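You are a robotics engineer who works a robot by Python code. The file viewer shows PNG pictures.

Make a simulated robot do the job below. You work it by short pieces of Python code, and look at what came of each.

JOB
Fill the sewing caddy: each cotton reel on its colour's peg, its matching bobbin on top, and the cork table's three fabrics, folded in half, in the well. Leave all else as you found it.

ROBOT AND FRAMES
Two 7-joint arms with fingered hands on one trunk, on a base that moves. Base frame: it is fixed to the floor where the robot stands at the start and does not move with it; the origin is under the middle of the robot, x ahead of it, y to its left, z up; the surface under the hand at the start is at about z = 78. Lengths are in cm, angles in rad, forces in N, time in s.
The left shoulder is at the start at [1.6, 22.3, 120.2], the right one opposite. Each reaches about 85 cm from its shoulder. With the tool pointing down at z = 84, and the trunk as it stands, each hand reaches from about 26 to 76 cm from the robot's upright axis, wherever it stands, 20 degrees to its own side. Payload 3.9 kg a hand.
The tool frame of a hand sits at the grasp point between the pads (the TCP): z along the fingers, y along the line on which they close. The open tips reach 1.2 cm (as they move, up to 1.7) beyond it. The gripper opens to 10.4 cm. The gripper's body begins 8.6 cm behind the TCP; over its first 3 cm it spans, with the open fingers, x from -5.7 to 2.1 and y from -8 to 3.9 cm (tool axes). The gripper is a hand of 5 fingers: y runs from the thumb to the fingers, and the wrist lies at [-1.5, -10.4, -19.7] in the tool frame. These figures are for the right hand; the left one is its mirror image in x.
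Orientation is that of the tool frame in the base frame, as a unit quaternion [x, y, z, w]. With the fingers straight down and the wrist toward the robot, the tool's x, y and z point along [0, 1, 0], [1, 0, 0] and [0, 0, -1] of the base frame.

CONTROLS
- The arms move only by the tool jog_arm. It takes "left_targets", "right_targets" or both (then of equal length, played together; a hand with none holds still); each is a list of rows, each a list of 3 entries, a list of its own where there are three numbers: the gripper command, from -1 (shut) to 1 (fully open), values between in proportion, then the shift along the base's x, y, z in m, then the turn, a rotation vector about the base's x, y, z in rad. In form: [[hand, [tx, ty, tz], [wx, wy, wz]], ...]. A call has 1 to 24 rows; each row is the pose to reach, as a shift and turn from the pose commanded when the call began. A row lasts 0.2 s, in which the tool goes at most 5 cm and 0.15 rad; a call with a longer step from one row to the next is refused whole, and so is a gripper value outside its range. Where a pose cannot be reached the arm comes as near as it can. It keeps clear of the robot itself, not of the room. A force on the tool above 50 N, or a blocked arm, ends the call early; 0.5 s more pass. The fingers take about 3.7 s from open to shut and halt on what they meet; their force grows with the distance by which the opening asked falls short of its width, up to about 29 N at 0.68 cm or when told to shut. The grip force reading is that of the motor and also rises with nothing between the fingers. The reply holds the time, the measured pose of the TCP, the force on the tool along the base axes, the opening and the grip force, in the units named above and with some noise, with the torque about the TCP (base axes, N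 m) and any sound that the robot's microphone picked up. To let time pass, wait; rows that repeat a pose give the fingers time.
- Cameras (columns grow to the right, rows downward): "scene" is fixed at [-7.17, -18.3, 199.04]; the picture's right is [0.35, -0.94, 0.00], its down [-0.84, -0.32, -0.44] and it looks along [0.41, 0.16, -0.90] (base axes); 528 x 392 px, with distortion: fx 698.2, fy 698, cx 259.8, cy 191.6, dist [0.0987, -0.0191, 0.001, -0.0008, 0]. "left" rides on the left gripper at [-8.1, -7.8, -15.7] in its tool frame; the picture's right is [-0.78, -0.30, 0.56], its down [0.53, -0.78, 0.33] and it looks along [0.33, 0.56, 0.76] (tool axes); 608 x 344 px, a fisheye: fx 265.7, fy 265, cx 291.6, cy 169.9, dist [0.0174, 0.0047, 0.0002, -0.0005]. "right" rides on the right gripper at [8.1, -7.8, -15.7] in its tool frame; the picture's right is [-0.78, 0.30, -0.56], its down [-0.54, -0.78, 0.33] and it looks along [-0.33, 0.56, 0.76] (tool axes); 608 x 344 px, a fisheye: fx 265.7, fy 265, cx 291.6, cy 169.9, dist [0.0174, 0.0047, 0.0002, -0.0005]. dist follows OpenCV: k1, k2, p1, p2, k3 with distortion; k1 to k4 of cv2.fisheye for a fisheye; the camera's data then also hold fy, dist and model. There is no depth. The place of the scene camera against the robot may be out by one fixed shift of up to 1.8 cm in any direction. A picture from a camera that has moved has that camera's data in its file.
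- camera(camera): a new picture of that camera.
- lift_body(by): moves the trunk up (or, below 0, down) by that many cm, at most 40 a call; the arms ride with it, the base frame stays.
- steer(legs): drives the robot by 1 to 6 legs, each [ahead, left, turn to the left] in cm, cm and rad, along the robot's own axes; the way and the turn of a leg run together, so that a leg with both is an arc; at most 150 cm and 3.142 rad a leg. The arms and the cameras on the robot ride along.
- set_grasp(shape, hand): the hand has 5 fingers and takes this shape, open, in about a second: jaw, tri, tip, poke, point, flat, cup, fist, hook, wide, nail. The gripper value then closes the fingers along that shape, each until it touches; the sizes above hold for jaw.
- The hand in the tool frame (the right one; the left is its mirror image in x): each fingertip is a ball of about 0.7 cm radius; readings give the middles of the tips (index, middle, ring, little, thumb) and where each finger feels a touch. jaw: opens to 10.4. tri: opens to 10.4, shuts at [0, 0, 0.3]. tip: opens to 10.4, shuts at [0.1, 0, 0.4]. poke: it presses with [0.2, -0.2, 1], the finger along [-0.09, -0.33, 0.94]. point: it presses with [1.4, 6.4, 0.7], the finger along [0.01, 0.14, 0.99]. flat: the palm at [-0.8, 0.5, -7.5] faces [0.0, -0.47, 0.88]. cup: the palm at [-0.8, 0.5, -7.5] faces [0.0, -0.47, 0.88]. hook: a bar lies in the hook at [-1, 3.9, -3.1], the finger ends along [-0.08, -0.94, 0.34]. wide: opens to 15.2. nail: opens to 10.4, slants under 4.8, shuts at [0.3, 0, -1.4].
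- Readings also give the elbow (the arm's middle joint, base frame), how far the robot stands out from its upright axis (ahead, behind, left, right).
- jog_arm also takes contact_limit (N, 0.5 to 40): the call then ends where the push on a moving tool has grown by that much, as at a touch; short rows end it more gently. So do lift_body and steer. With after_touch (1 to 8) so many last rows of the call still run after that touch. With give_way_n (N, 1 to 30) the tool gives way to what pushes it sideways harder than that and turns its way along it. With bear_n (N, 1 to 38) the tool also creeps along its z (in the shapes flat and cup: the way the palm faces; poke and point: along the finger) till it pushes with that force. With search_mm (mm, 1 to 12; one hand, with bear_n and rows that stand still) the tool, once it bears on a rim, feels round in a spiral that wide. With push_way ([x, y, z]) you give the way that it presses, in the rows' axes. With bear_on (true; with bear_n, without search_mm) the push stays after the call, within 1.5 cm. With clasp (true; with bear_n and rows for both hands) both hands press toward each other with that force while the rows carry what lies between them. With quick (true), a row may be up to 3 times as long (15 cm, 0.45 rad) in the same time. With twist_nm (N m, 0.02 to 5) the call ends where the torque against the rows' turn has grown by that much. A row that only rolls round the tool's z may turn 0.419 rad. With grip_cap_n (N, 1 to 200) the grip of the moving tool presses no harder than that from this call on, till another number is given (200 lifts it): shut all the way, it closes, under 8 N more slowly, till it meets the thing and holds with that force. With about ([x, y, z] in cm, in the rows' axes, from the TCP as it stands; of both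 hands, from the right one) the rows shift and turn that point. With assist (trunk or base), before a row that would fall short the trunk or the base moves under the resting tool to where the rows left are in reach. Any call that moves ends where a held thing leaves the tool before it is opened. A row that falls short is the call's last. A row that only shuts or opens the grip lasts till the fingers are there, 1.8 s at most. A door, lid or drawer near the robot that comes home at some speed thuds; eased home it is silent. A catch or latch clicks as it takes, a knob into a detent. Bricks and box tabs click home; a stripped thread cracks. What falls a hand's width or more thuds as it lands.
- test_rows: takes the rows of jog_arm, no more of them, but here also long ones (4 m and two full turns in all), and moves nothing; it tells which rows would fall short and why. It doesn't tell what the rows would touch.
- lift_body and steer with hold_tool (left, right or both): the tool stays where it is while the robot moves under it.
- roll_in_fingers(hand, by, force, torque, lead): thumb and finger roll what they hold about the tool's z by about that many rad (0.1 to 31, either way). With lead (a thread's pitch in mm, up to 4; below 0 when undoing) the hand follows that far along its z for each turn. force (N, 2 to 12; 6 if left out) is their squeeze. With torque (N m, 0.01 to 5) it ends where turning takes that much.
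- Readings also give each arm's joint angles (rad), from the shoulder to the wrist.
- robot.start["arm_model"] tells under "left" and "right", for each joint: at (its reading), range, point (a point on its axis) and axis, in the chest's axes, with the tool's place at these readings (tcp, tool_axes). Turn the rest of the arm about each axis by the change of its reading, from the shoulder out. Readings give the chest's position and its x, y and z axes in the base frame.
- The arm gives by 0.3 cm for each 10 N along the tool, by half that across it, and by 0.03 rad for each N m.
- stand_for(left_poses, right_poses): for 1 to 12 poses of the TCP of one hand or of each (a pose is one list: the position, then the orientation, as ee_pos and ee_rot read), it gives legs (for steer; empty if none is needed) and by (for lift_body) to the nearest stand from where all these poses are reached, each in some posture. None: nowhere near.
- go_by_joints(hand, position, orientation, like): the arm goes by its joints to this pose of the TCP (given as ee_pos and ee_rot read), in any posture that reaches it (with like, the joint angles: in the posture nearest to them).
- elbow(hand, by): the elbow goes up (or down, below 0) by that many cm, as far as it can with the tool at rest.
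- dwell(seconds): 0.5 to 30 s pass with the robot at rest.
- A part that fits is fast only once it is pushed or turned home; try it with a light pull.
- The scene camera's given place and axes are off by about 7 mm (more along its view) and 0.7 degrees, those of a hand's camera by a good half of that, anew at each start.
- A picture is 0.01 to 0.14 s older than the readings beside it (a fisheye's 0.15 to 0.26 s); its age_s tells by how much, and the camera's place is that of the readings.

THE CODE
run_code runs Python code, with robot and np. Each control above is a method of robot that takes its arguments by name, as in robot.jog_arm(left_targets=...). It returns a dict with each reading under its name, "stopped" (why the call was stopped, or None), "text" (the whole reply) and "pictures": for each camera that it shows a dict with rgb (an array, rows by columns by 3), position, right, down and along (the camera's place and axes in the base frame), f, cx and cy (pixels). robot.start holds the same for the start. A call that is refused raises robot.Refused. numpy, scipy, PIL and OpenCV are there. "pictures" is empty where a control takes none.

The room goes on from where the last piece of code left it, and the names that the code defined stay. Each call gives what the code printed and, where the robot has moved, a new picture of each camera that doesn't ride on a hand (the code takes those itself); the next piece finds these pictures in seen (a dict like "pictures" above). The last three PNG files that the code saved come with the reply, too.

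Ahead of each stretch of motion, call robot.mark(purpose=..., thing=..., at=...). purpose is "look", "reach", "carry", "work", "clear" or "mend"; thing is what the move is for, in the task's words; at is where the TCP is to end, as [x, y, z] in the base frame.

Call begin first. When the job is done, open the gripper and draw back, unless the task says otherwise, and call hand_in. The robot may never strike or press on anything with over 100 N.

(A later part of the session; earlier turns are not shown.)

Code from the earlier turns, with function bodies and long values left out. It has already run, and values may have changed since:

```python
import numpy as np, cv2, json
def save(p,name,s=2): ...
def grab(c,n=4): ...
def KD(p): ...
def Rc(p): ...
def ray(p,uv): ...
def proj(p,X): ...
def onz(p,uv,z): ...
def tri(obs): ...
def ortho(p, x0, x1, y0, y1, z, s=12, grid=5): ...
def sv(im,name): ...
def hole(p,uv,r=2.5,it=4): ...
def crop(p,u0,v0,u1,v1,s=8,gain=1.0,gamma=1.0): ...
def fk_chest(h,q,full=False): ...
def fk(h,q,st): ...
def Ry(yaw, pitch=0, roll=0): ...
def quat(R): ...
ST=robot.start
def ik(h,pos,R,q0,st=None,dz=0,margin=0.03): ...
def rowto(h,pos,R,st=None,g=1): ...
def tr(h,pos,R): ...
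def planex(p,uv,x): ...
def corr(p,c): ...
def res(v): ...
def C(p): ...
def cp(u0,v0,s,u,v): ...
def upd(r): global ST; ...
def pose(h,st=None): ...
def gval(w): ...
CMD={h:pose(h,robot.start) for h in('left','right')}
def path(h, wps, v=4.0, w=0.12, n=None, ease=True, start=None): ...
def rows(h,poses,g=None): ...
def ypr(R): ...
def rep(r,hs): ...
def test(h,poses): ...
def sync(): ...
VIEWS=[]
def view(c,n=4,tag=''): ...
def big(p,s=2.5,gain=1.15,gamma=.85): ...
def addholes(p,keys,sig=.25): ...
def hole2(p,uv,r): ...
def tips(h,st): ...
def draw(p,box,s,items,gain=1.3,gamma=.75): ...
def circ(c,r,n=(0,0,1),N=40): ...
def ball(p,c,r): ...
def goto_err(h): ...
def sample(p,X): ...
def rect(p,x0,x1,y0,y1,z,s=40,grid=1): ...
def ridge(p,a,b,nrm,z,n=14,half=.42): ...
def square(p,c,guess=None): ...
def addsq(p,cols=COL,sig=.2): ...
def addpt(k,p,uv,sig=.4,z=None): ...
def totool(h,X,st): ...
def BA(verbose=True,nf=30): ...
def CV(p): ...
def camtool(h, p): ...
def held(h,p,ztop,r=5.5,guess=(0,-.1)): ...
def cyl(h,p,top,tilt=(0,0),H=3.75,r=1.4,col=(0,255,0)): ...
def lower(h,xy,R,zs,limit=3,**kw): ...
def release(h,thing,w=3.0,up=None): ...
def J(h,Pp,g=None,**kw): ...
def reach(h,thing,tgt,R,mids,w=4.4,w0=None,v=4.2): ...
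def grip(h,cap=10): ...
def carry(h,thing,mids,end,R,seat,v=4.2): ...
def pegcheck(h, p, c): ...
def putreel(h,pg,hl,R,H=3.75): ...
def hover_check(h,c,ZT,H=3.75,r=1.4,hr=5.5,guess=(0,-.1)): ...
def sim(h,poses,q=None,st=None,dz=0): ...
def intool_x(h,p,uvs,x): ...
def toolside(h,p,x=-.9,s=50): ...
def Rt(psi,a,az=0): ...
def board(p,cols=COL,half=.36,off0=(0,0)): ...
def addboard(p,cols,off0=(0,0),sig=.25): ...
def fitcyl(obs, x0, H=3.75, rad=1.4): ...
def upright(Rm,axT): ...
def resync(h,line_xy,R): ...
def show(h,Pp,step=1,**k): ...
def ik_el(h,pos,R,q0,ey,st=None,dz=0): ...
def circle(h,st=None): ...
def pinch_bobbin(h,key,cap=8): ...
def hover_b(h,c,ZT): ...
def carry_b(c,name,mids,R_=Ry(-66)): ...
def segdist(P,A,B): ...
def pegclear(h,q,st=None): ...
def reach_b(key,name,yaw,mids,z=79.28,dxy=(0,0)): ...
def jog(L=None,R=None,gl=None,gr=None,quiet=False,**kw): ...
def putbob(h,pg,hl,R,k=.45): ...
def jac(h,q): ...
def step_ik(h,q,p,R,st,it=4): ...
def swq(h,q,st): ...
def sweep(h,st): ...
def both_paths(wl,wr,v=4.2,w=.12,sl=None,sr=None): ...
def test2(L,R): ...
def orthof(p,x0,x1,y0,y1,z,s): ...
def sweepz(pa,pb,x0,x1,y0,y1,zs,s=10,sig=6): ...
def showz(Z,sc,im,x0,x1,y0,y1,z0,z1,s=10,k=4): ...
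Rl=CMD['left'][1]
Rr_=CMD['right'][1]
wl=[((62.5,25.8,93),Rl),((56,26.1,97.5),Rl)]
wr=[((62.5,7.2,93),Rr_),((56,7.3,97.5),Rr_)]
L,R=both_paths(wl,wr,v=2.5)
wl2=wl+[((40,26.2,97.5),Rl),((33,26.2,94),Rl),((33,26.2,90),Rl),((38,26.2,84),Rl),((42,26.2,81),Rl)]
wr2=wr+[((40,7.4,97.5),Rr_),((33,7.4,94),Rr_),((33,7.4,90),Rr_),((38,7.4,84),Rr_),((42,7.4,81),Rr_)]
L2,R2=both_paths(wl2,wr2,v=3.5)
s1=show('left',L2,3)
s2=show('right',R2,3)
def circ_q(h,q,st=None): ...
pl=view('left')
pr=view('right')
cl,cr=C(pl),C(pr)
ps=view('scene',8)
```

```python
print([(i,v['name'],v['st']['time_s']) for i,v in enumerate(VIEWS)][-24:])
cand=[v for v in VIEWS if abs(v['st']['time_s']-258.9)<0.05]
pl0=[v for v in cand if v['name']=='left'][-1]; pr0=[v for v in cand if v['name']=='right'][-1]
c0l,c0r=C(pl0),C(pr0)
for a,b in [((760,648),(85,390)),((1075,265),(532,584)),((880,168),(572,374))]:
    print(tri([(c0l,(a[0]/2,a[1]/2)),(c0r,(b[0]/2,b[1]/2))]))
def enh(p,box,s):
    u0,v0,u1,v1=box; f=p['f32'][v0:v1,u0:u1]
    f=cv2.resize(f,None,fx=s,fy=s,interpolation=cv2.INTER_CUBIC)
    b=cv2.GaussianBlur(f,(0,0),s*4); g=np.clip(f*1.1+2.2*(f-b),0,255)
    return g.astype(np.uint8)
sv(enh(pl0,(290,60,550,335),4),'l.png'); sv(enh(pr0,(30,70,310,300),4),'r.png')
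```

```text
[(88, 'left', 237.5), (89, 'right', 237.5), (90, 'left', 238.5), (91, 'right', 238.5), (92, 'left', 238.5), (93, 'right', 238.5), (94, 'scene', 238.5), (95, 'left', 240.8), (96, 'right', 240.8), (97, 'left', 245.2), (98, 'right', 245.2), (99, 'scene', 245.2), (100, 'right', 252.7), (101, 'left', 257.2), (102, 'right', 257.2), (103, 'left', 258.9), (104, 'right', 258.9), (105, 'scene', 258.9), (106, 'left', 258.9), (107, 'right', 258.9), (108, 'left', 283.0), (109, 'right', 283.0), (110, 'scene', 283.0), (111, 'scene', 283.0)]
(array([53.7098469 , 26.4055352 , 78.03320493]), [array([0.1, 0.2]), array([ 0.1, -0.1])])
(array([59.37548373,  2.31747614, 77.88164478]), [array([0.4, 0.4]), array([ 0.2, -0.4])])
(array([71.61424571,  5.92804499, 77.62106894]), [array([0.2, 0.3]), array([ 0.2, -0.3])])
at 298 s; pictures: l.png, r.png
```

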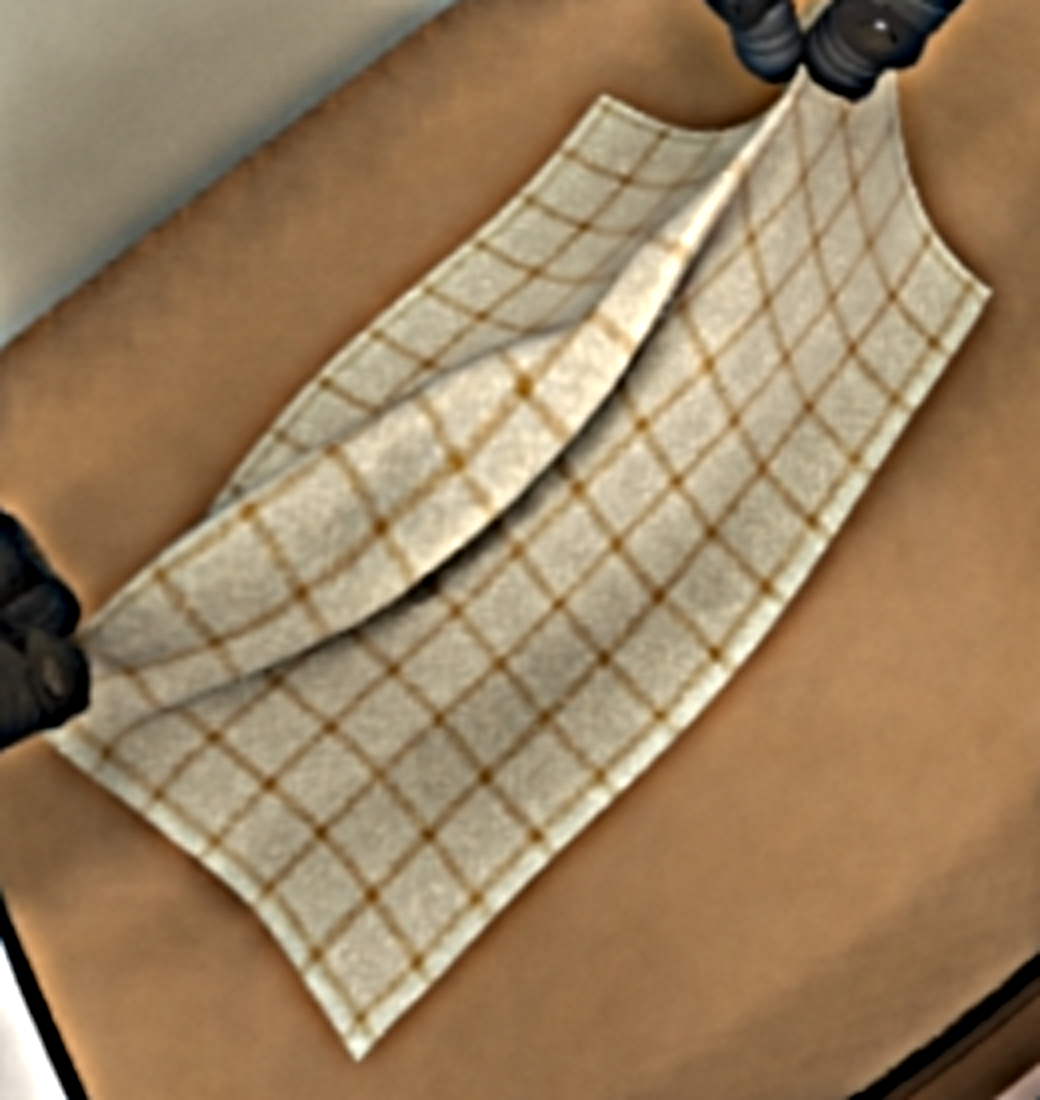

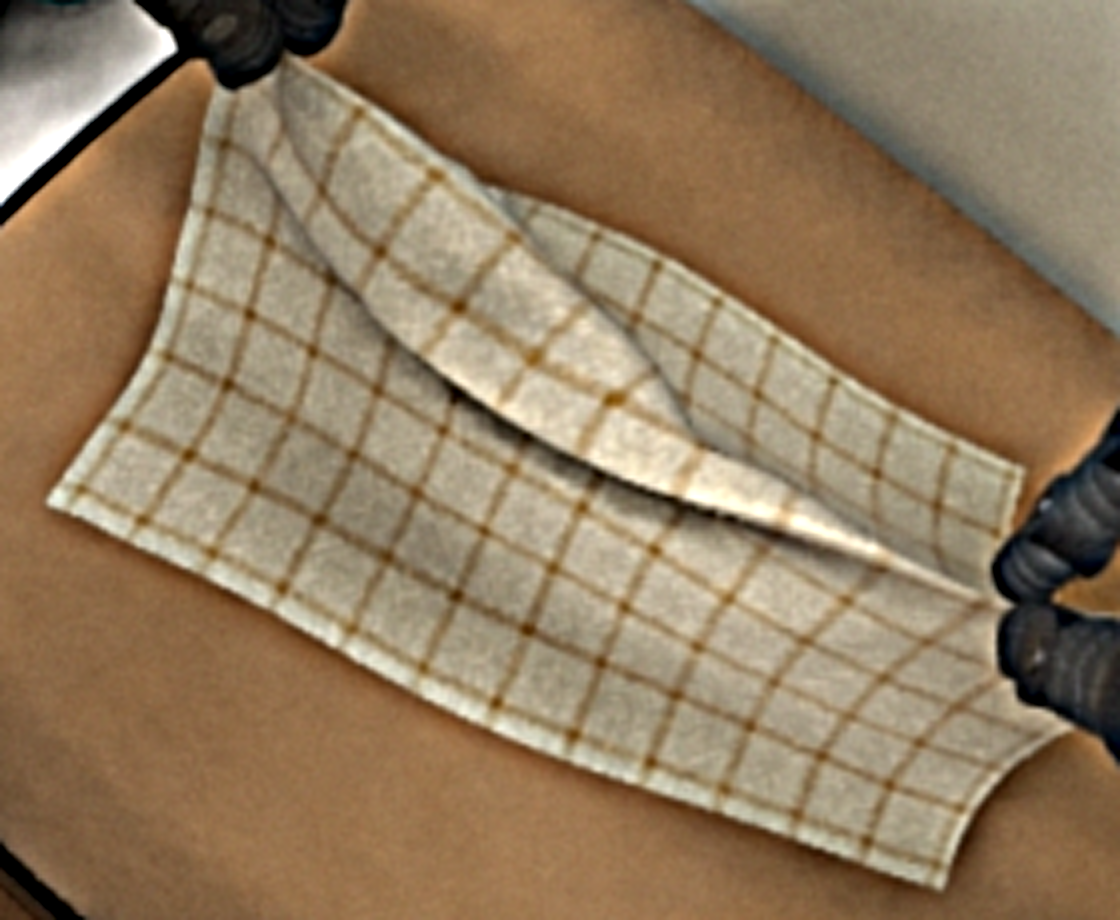

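```python
prof=[(52.0,95.0),(50.8,92.3),(52.5,89.6),(56.5,85.8),(61,82.4),(65,80.3)]
wl=[((x,26.0,z),Rl) for x,z in prof]; wr=[((x,7.3,z),Rr_) for x,z in prof]
L,R=both_paths(wl,wr,v=2.2)
print(len(L),test2(L,R)); s1=show('left',L,3); s2=show('right',R,3); print([circ_q('right',a[2])[0] for a in s2])
if 'every row' in test2(L,R):
    robot.mark(purpose='mend',thing='cream checked fabric',at=[65,26,80.3])
    r=jog(L=L,R=R)
    pl=view('left'); pr=view('right')
    sv(big(pl,2),'l.png'); sv(big(pr,2),'r.png'); sv(crop(view('scene',8),130,40,330,180,5,1.2,.9),'s.png')
```

```text
14 every row is in reach
every row is in reach err 0.0 min y 38.1 min z 103.9 [[21.0, 47.0, 109.0], [17.0, 49.0, 108.0], [19.0, 47.0, 106.0], [21.0, 44.0, 104.0], [25.0, 39.0, 104.0]] [ 0.96  0.55 -0.99  1.01  0.87 -0.81  0.32]
every row is in reach err 0.0 min y -26.3 min z 108.3 [[34.0, -25.0, 115.0], [33.0, -26.0, 112.0], [33.0, -25.0, 110.0], [33.0, -22.0, 109.0], [32.0, -15.0, 108.0]] [ 1.21 -0.22 -1.46  0.41  0.89 -0.74  0.73]
[np.float64(-25.3), np.float64(-25.9), np.float64(-26.3), np.float64(-26.4), np.float64(-26.2), np.float64(-25.6), np.float64(-25.0), np.float64(-24.1), np.float64(-23.1), np.float64(-21.8), np.float64(-20.3), np.float64(-18.2), np.float64(-15.3), np.float64(-13.1)]
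left pos [64.98, 26.0, 80.16] ypr [-5.9  1.1 -3.1] F [0.0, 0.4, 0.3] open 0.0 gf 14.8 elb [25.5, 38.1, 104.0] q [0.962, 0.552, -0.991, 1.026, 0.862, -0.812, 0.328]
right pos [65.07, 7.37, 80.26] ypr [ 7.9 -1.   4.6] F [-0.8, -0.9, 0.5] open 1.08 gf 14.6 elb [31.0, -13.5, 108.5] q [1.208, -0.213, -1.442, 0.421, 0.871, -0.749, 0.733]
  t 307.1 stopped: None {"left joints allow a turn about the tool's z of": [0.698, -1.396], "right joints allow a turn about the tool's z of": [0.175, -0.349], 'stops so far': 1} chest [-2.09, 0.21, 120.17]
at 317 s; pictures: scene, l.png, r.png, s.png
```

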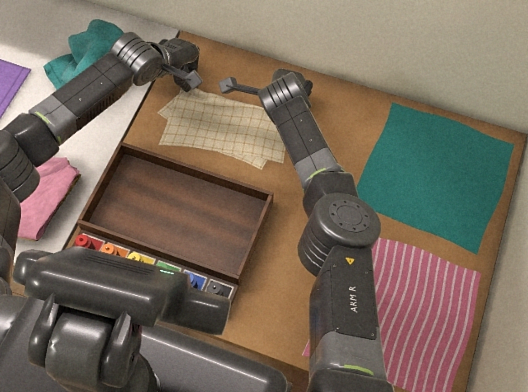

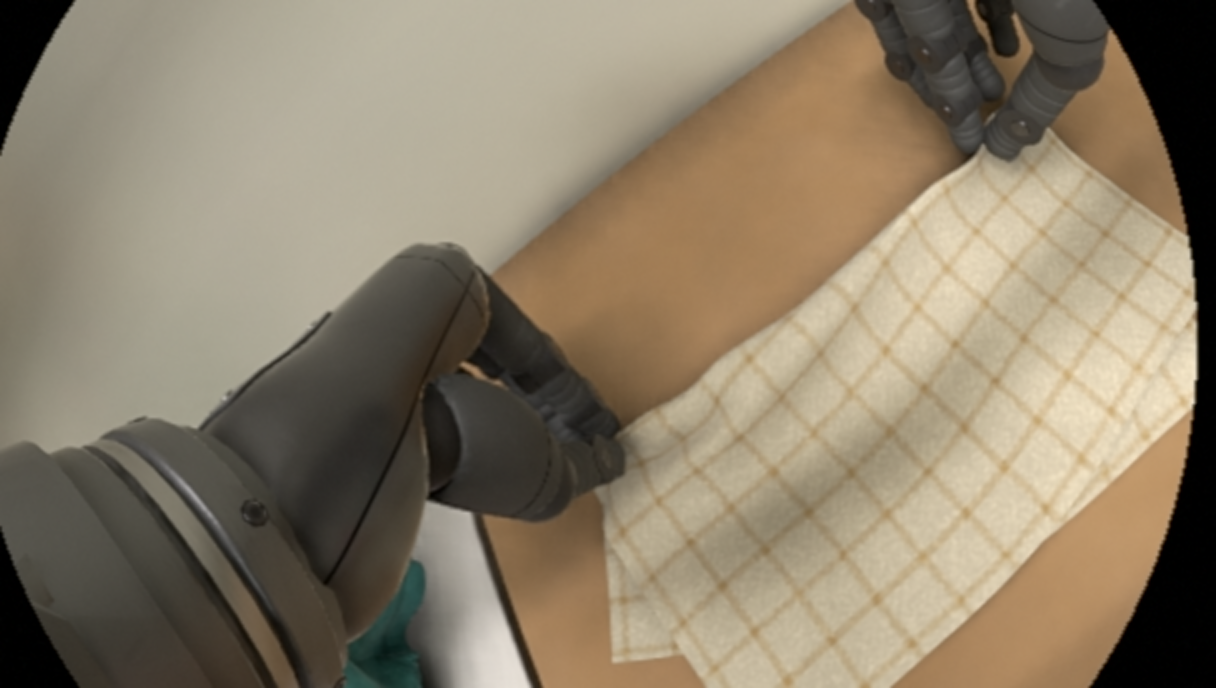

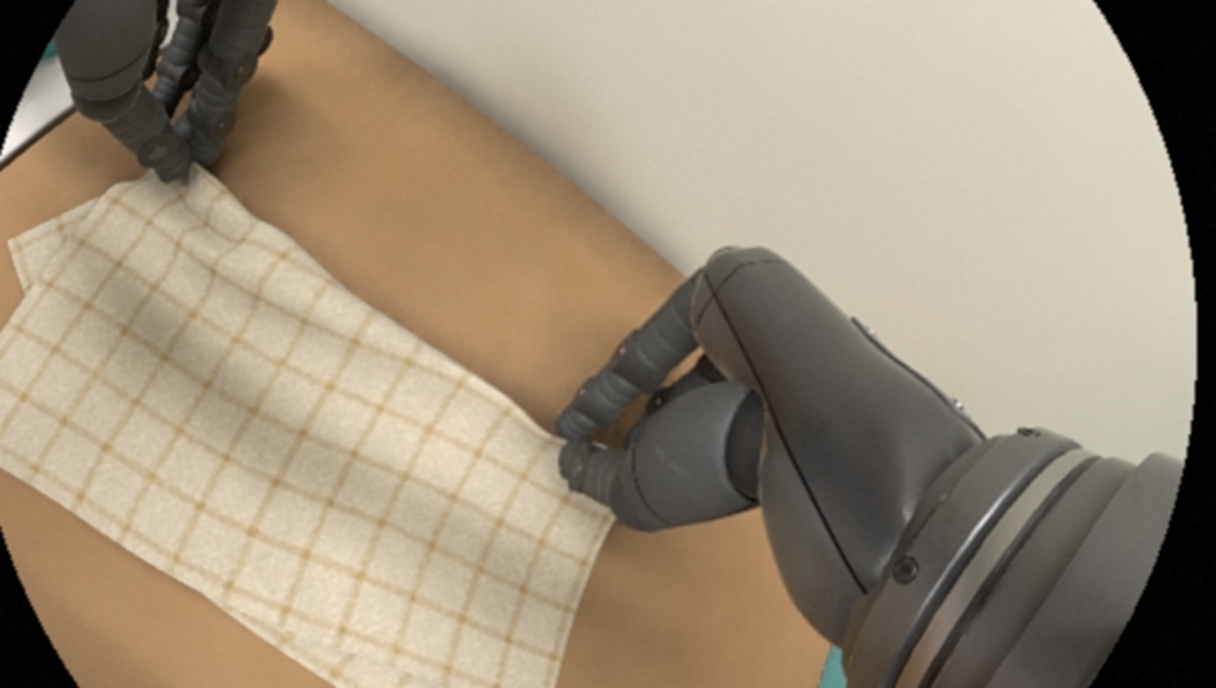

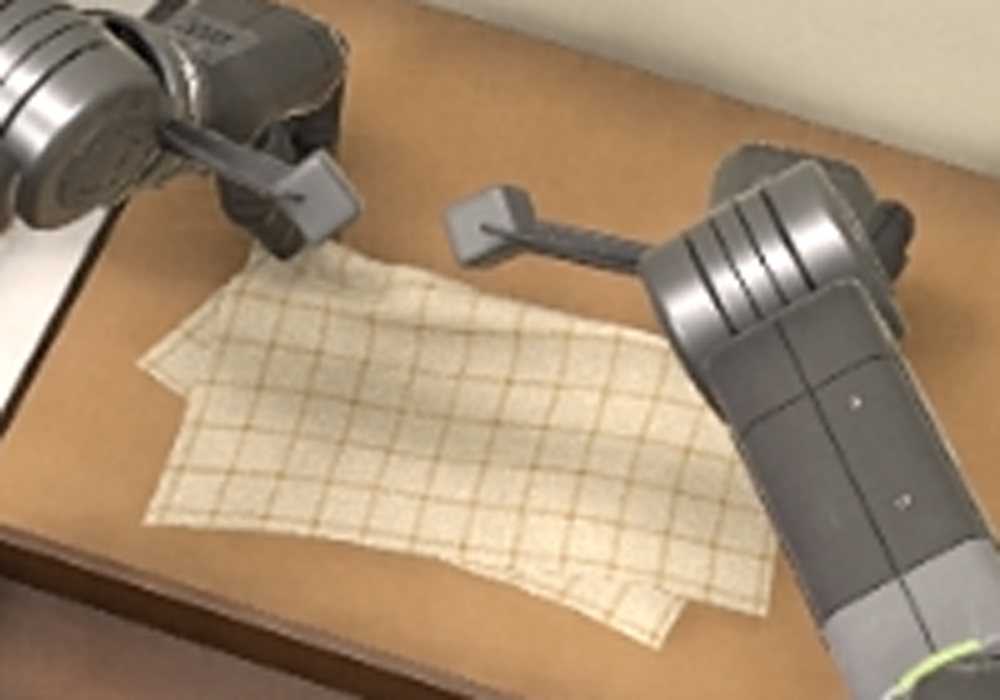

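```python
ps=view('scene',8); cs=C(ps)
def sc(u,v,u0=130,v0=40,s=5): return ((u+.5)/s-.5+u0,(v+.5)/s-.5+v0)
cor={k:onz(cs,sc(*v),78.1) for k,v in dict(TL=(143,523),BL=(137,362),TR=(767,615),BR=(658,650)).items()}
print(cor)
cl,cr=C(pl),C(pr)
print('BL',tri([(cl,(612/2,662/2)),(cr,(8/2,241/2))]))
o1=ortho(cl,48,70,-1,34,78.3,30,2); o2=ortho(cr,48,70,-1,34,78.3,30,2); o3=ortho(cs,48,70,-1,34,78.3,30,2)
sv(o1,'l.png'); sv(o2,'r.png'); sv(o3,'s.png')
print(tips('left',ST),tips('right',ST))
```

```text
{'TL': array([[50.58246952, 26.80229956, 78.1       ]]), 'BL': array([[57.34839218, 30.09930262, 78.1       ]]), 'TR': array([[55.2803774 ,  2.32685923, 78.1       ]]), 'BR': array([[52.35382544,  5.76760363, 78.1       ]])}
BL (array([57.2881171 , 30.09868709, 77.75039233]), [array([0.6, 1. ]), array([ 0.7, -0.9])])
[[65.39966967 25.81710769 79.82499587]
 [65.43024798 26.96399201 79.6810468 ]
 [65.25545509 28.83139273 79.98495797]
 [65.60141687 30.33625952 81.09706695]
 [64.03084801 26.17600076 79.72740985]] [[65.60532304  7.66186488 79.69569146]
 [68.2297126   6.74445491 79.85169913]
 [66.61571744  4.86699401 80.0321435 ]
 [66.96120897  3.24511881 81.13062265]
 [64.47679946  6.96162597 80.04425995]]
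at 324 s; pictures: l.png, r.png, s.png
```

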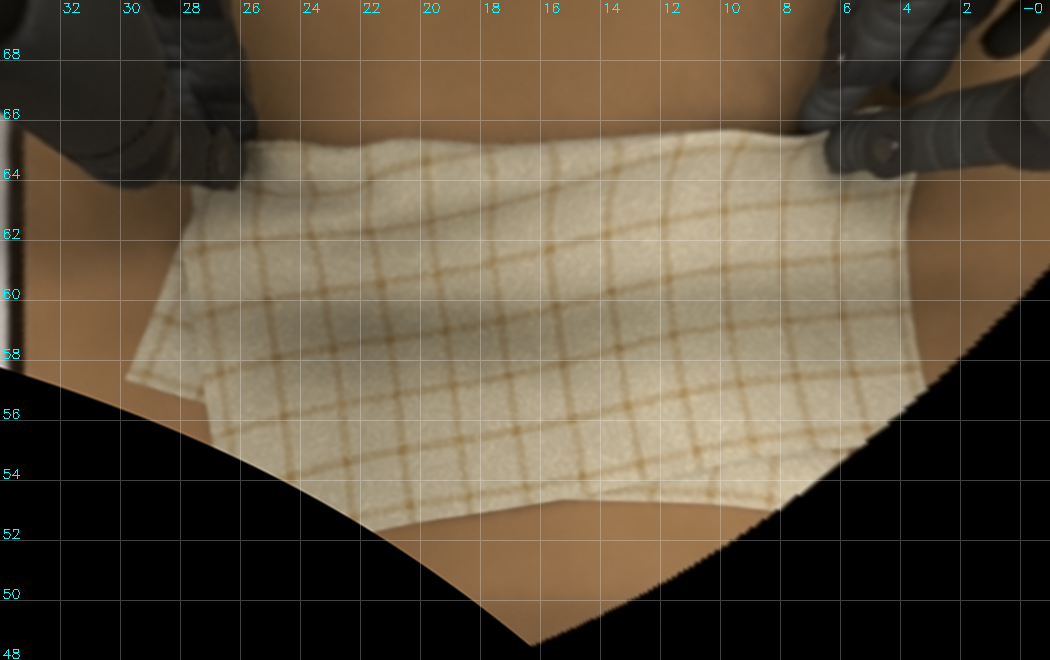

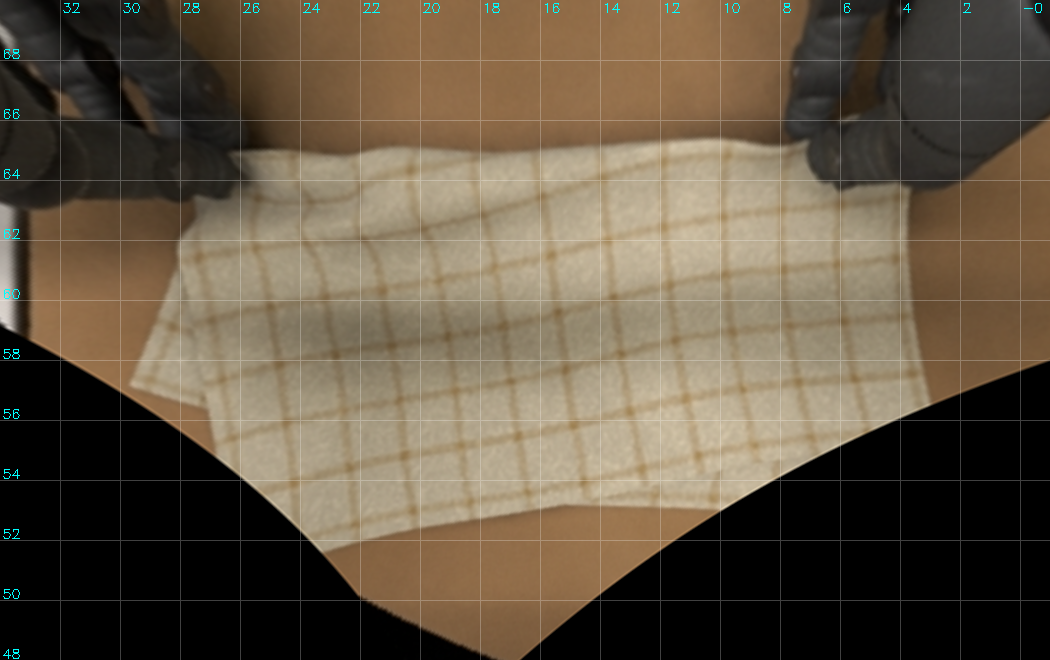

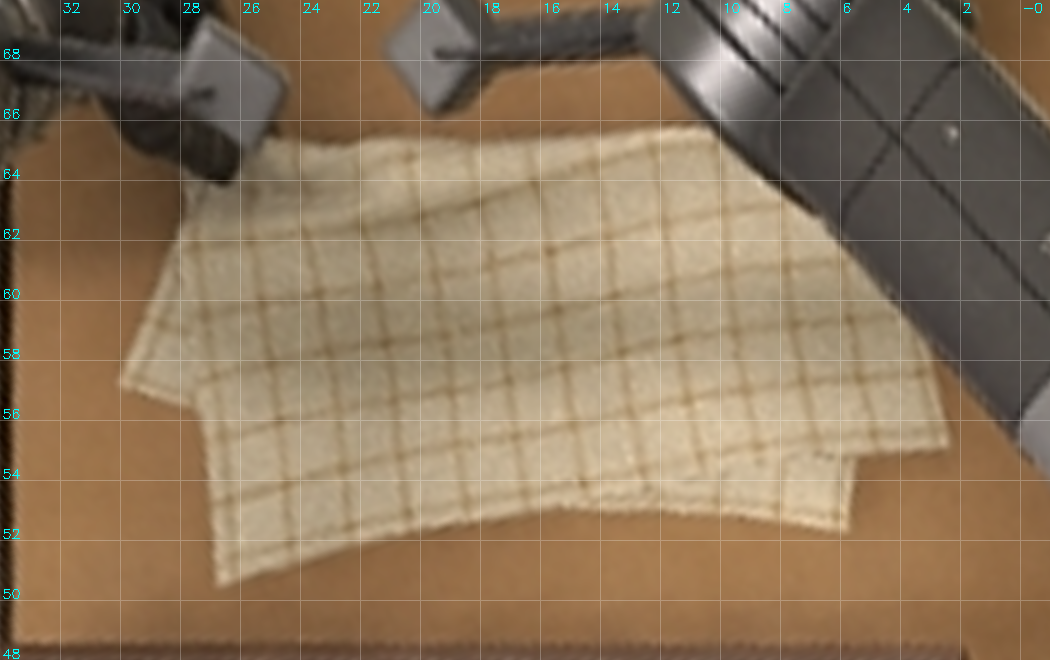

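```python
for yw in (10,8,5,2):
    Rn=Ry(yw,1.2,-3)
    Lp=path('left',[((64.6,25.9,81.5),Rl),((63.0,25.5,82.0),Rn),((63.0,25.5,79.3),Rn)],v=1.5)
    print(yw,test2(Lp,[CMD['right']]*len(Lp))[:200])
```

```text
10 every row is in reach
8 every row is in reach
5 every row is in reach
2 every row is in reach
at 329 s; pictures: scene
```

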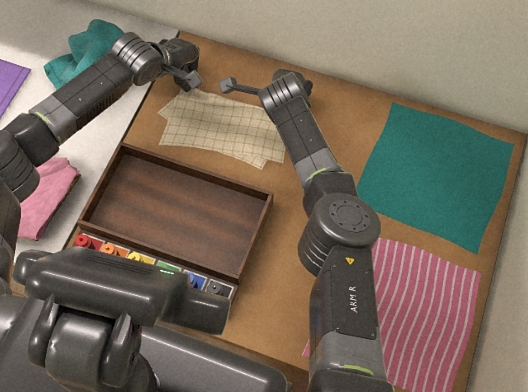

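```python
Rn=Ry(8,1.2,-3)
p0=CMD['left'][0]
Lp=[(p0,Rl)]+path('left',[((64.8,25.9,81.6),Rl),((63.3,25.6,82.6),Rn)],v=1.2,w=.08)
gs=[gval(1.5)]+list(np.linspace(gval(2.2),gval(6.3),len(Lp)-1))
robot.mark(purpose='mend',thing='cream checked fabric',at=[63.3,25.6,82.6])
r=jog(L=Lp+[Lp[-1]],gl=gs+[gs[-1]])
pl=view('left'); pr=view('right'); cl,cr=C(pl),C(pr)
sv(ortho(cl,48,70,-1,34,78.3,30,2),'l.png'); sv(ortho(cr,48,70,-1,34,78.3,30,2),'r.png'); sv(big(pr,2),'s.png')
print(tips('left',ST), ST['right_gripper_force'])
```

```text
left pos [63.26, 25.61, 82.45] ypr [ 8.   1.5 -2.8] F [0.0, 0.4, 0.3] open 6.17 gf 0.2 elb [24.4, 39.09, 103.5] q [0.922, 0.59, -0.969, 1.246, 0.586, -1.004, 0.77]
  t 332.6 stopped: None {"left joints allow a turn about the tool's z of": [1.222, -1.396], 'stops so far': 1} chest [-2.08, 0.19, 120.17]
[[67.16808634 25.51592694 82.23225831]
 [66.90779918 27.26021054 82.05583463]
 [66.73530869 28.9304187  82.38636714]
 [66.63510686 30.49260285 83.60544067]
 [59.33855461 24.96769698 82.11922386]] 14.8
at 337 s; pictures: scene, l.png, r.png, s.png
```

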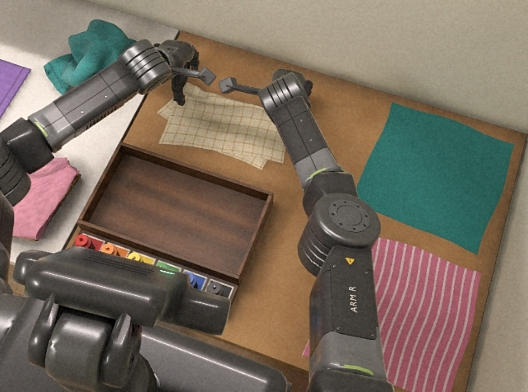

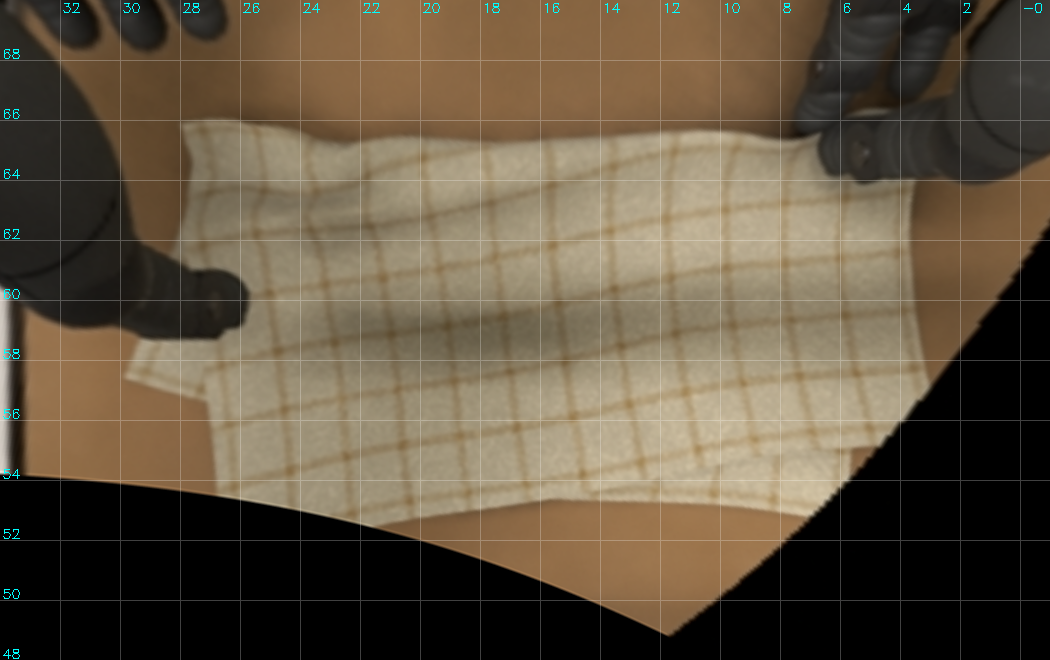

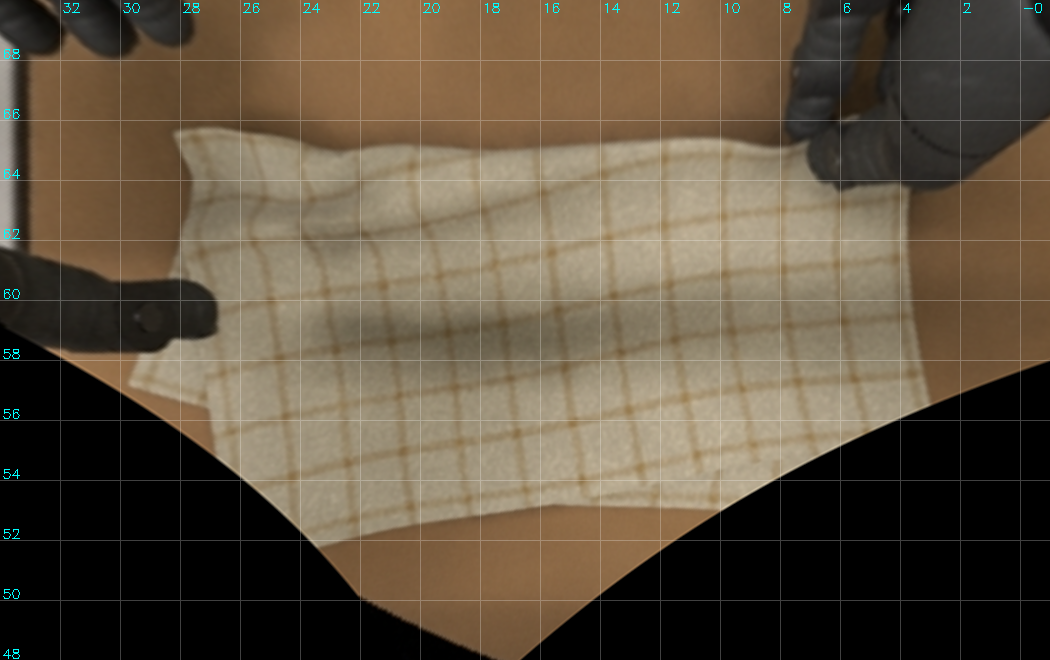

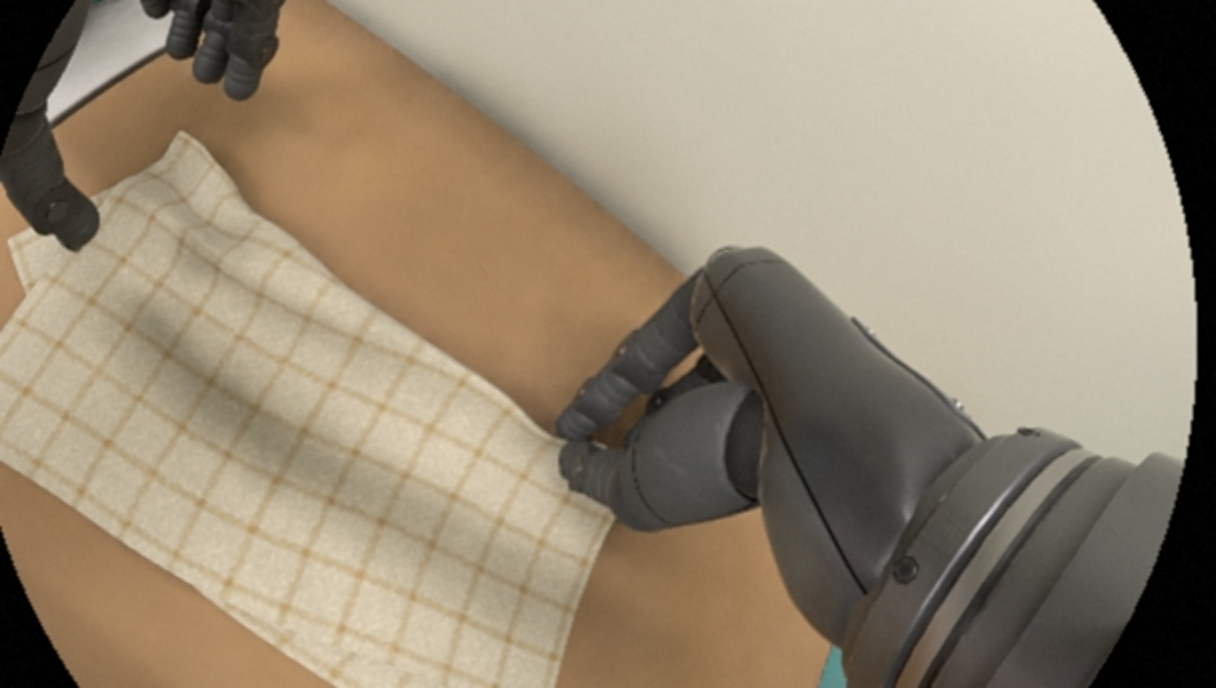

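```python
Rn=Ry(8,2.3,-3); d=Rn[:,1].copy(); d[2]=0
P0=np.array([62.45,25.35,79.85])
Lp=path('left',[(P0,Rn)],v=1.0)
robot.mark(purpose='mend',thing='cream checked fabric',at=[64.3,25.6,79.4])
r=jog(L=Lp+[Lp[-1]],gl=list(np.linspace(gval(5.6),gval(3.8),len(Lp)))+[gval(3.8)])
print(tips('left',ST), ST.get('left_touch'))
pr=view('right'); sv(crop(pr,0,30,200,200,5,1.15,.9),'r0.png')
ops=np.linspace(3.8,0.6,7)[1:]
Lp=[(P0,Rn)]*4+[(P0+d*(3.8-o)/2,Rn) for o in ops]; Lp+= [Lp[-1]]*2
gs=[gval(3.8)]*4+[gval(o) for o in ops]+[-1,-1]
r=jog(L=Lp,gl=gs,bear_n=2.5,push_way=[0,0,-1],grip_cap_n=15)
print(tips('left',ST), r.get('left_touch'), r['left_fingertips'])
pl=view('left'); pr=view('right'); cl,cr=C(pl),C(pr)
sv(ortho(C(view('scene',8)),48,70,-1,34,78.3,30,2),'l.png'); sv(crop(pr,0,30,200,200,5,1.15,.9),'r.png')
```

```text
left pos [62.47, 25.33, 79.71] ypr [ 7.9  2.6 -2.9] F [0.2, 0.3, 0.0] open 3.69 gf 0.0 elb [23.5, 39.0, 102.2] q [0.864, 0.585, -0.97, 1.244, 0.527, -0.942, 0.808]
  t 339.3 stopped: None {"left joints allow a turn about the tool's z of": [1.222, -1.396], 'stops so far': 1} chest [-2.09, 0.19, 120.17]
[[65.0681892  25.09572336 79.50305237]
 [64.87111315 26.72731562 79.32965186]
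 [64.58546782 28.37618545 79.7222522 ]
 [64.48571762 30.05668462 80.8246008 ]
 [60.07758201 24.94250813 79.27378192]] [None, None, None, None, [0.68, -3.25, 1.04]]
left pos [64.08, 25.55, 79.22] ypr [ 7.9  2.6 -3. ] F [-1.3, 0.2, 3.1] open 1.18 gf 15.0 elb [24.5, 37.7, 102.3] q [0.892, 0.539, -0.97, 1.138, 0.548, -0.899, 0.759]
  t 344.9 stopped: None {'left_mean force': [-1.79, 0.24, 3.4], 'right_mean force': [-0.52, -0.89, 0.16], "left joints allow a turn about the tool's z of": [1.047, -1.222], 'stops so far': 1} chest [-2.15, 0.17, 120.17]
[[65.32546446 25.17961467 78.9620601 ]
 [64.89060431 26.75377552 79.07701348]
 [64.5134196  28.44359007 79.12953478]
 [64.57893838 30.01646413 80.22332383]
 [63.94136061 25.34518736 79.33238728]] None [[-0.52, 1.17, 0.34], [1.09, 0.96, 0.13], [2.81, 0.82, -0.02], [4.3, 1.15, -1.18], [-0.19, -0.16, -0.11]]
at 345 s; pictures: scene, r0.png, l.png, r.png
```

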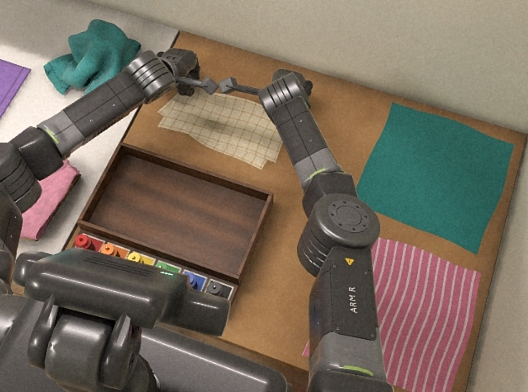

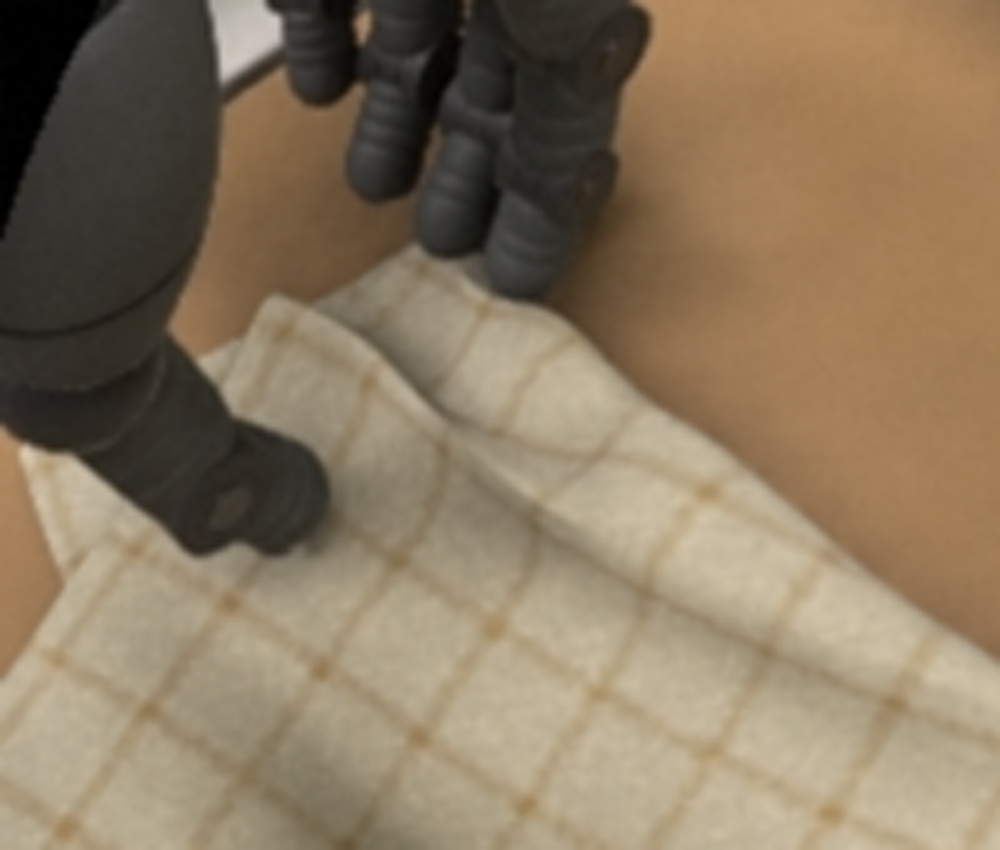

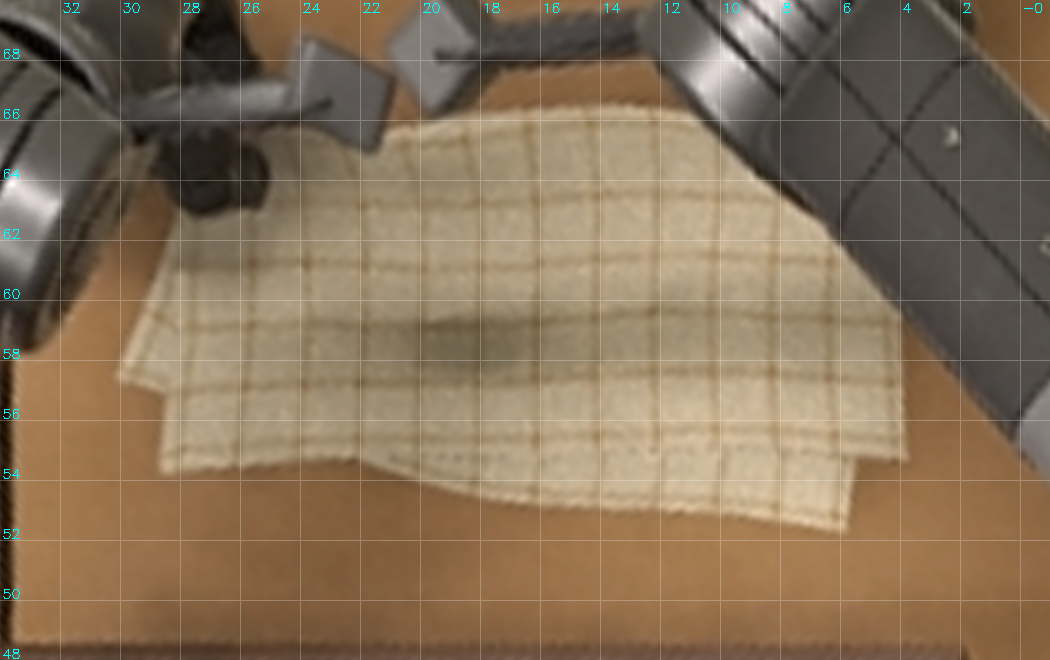

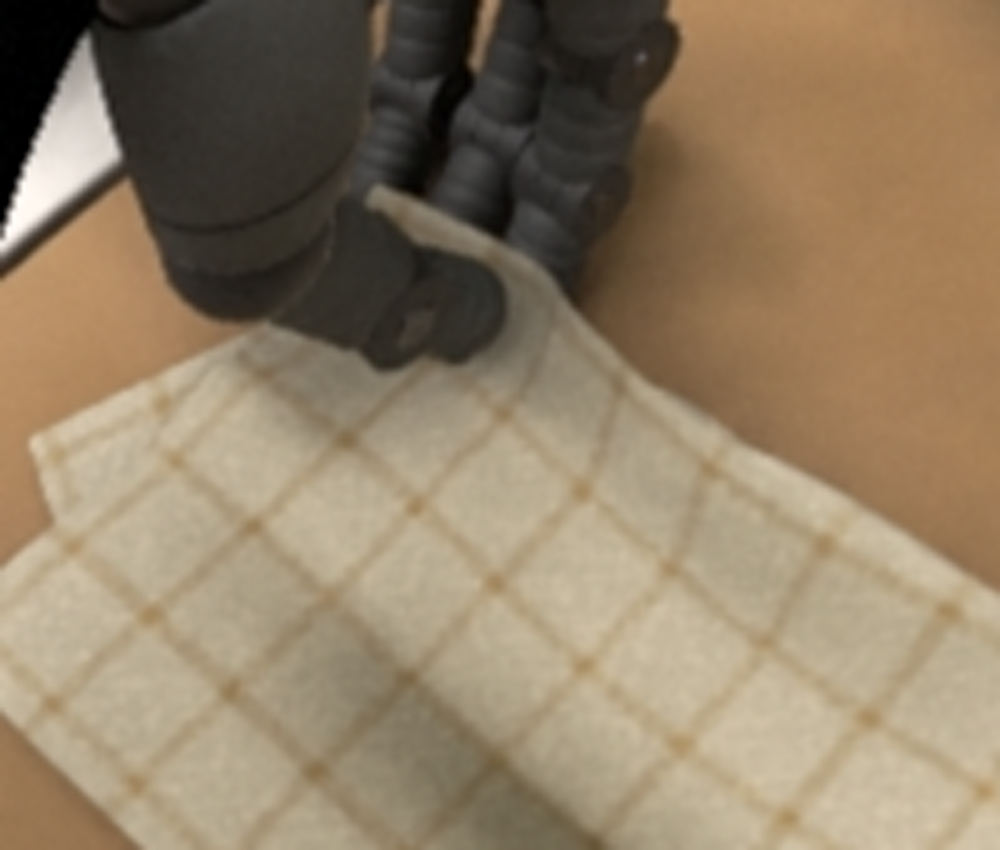

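```python
Rl=Ry(3,2.0,-3)
wl=[((63.9,25.55,82),Rn),((61.5,25.7,90),Rl),((56,25.9,97.3),Rl)]
wr=[((64.6,7.35,82.6),Rr_),((61.8,7.5,90.2),Rr_),((56,7.7,97.3),Rr_)]
L,R=both_paths(wl,wr,v=1.8)
print(len(L),test2(L,R)); s2=show('right',R,3); print(min(circ_q('right',a[2])[0] for a in s2))
robot.mark(purpose='carry',thing='cream checked fabric',at=[56,25.9,97.3])
r=jog(L=L,R=R)
pl=view('left'); pr=view('right'); cl,cr=C(pl),C(pr)
sv(big(pl,2),'l.png'); sv(big(pr,2),'r.png'); sv(crop(view('scene',8),130,50,310,160,6,1.2,.9),'s.png')
```

```text
13 every row is in reach
every row is in reach err 0.0 min y -24.3 min z 108.7 [[31.0, -14.0, 109.0], [33.0, -18.0, 110.0], [33.0, -21.0, 112.0], [34.0, -23.0, 113.0], [34.0, -24.0, 115.0]] [ 1.41  0.12 -1.41  1.36  0.83 -1.31  1.15]
-24.5
left pos [55.94, 25.96, 97.12] ypr [ 3.   1.9 -2.8] F [0.2, 0.4, -0.2] open 0.65 gf 14.9 elb [21.5, 45.6, 108.4] q [1.0, 0.836, -0.86, 1.754, 0.782, -1.342, 0.778]
right pos [56.01, 7.67, 97.27] ypr [ 7.8 -0.9  4.5] F [-0.7, -0.9, 0.2] open 1.05 gf 14.7 elb [33.99, -24.6, 115.3] q [1.433, 0.131, -1.443, 1.37, 0.857, -1.293, 1.169]
  t 348.0 stopped: None {"left joints allow a turn about the tool's z of": [2.443, -2.618], "right joints allow a turn about the tool's z of": [1.222, -1.745], 'stops so far': 1} chest [-2.14, 0.18, 120.27]
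at 358 s; pictures: scene, l.png, r.png, s.png
```

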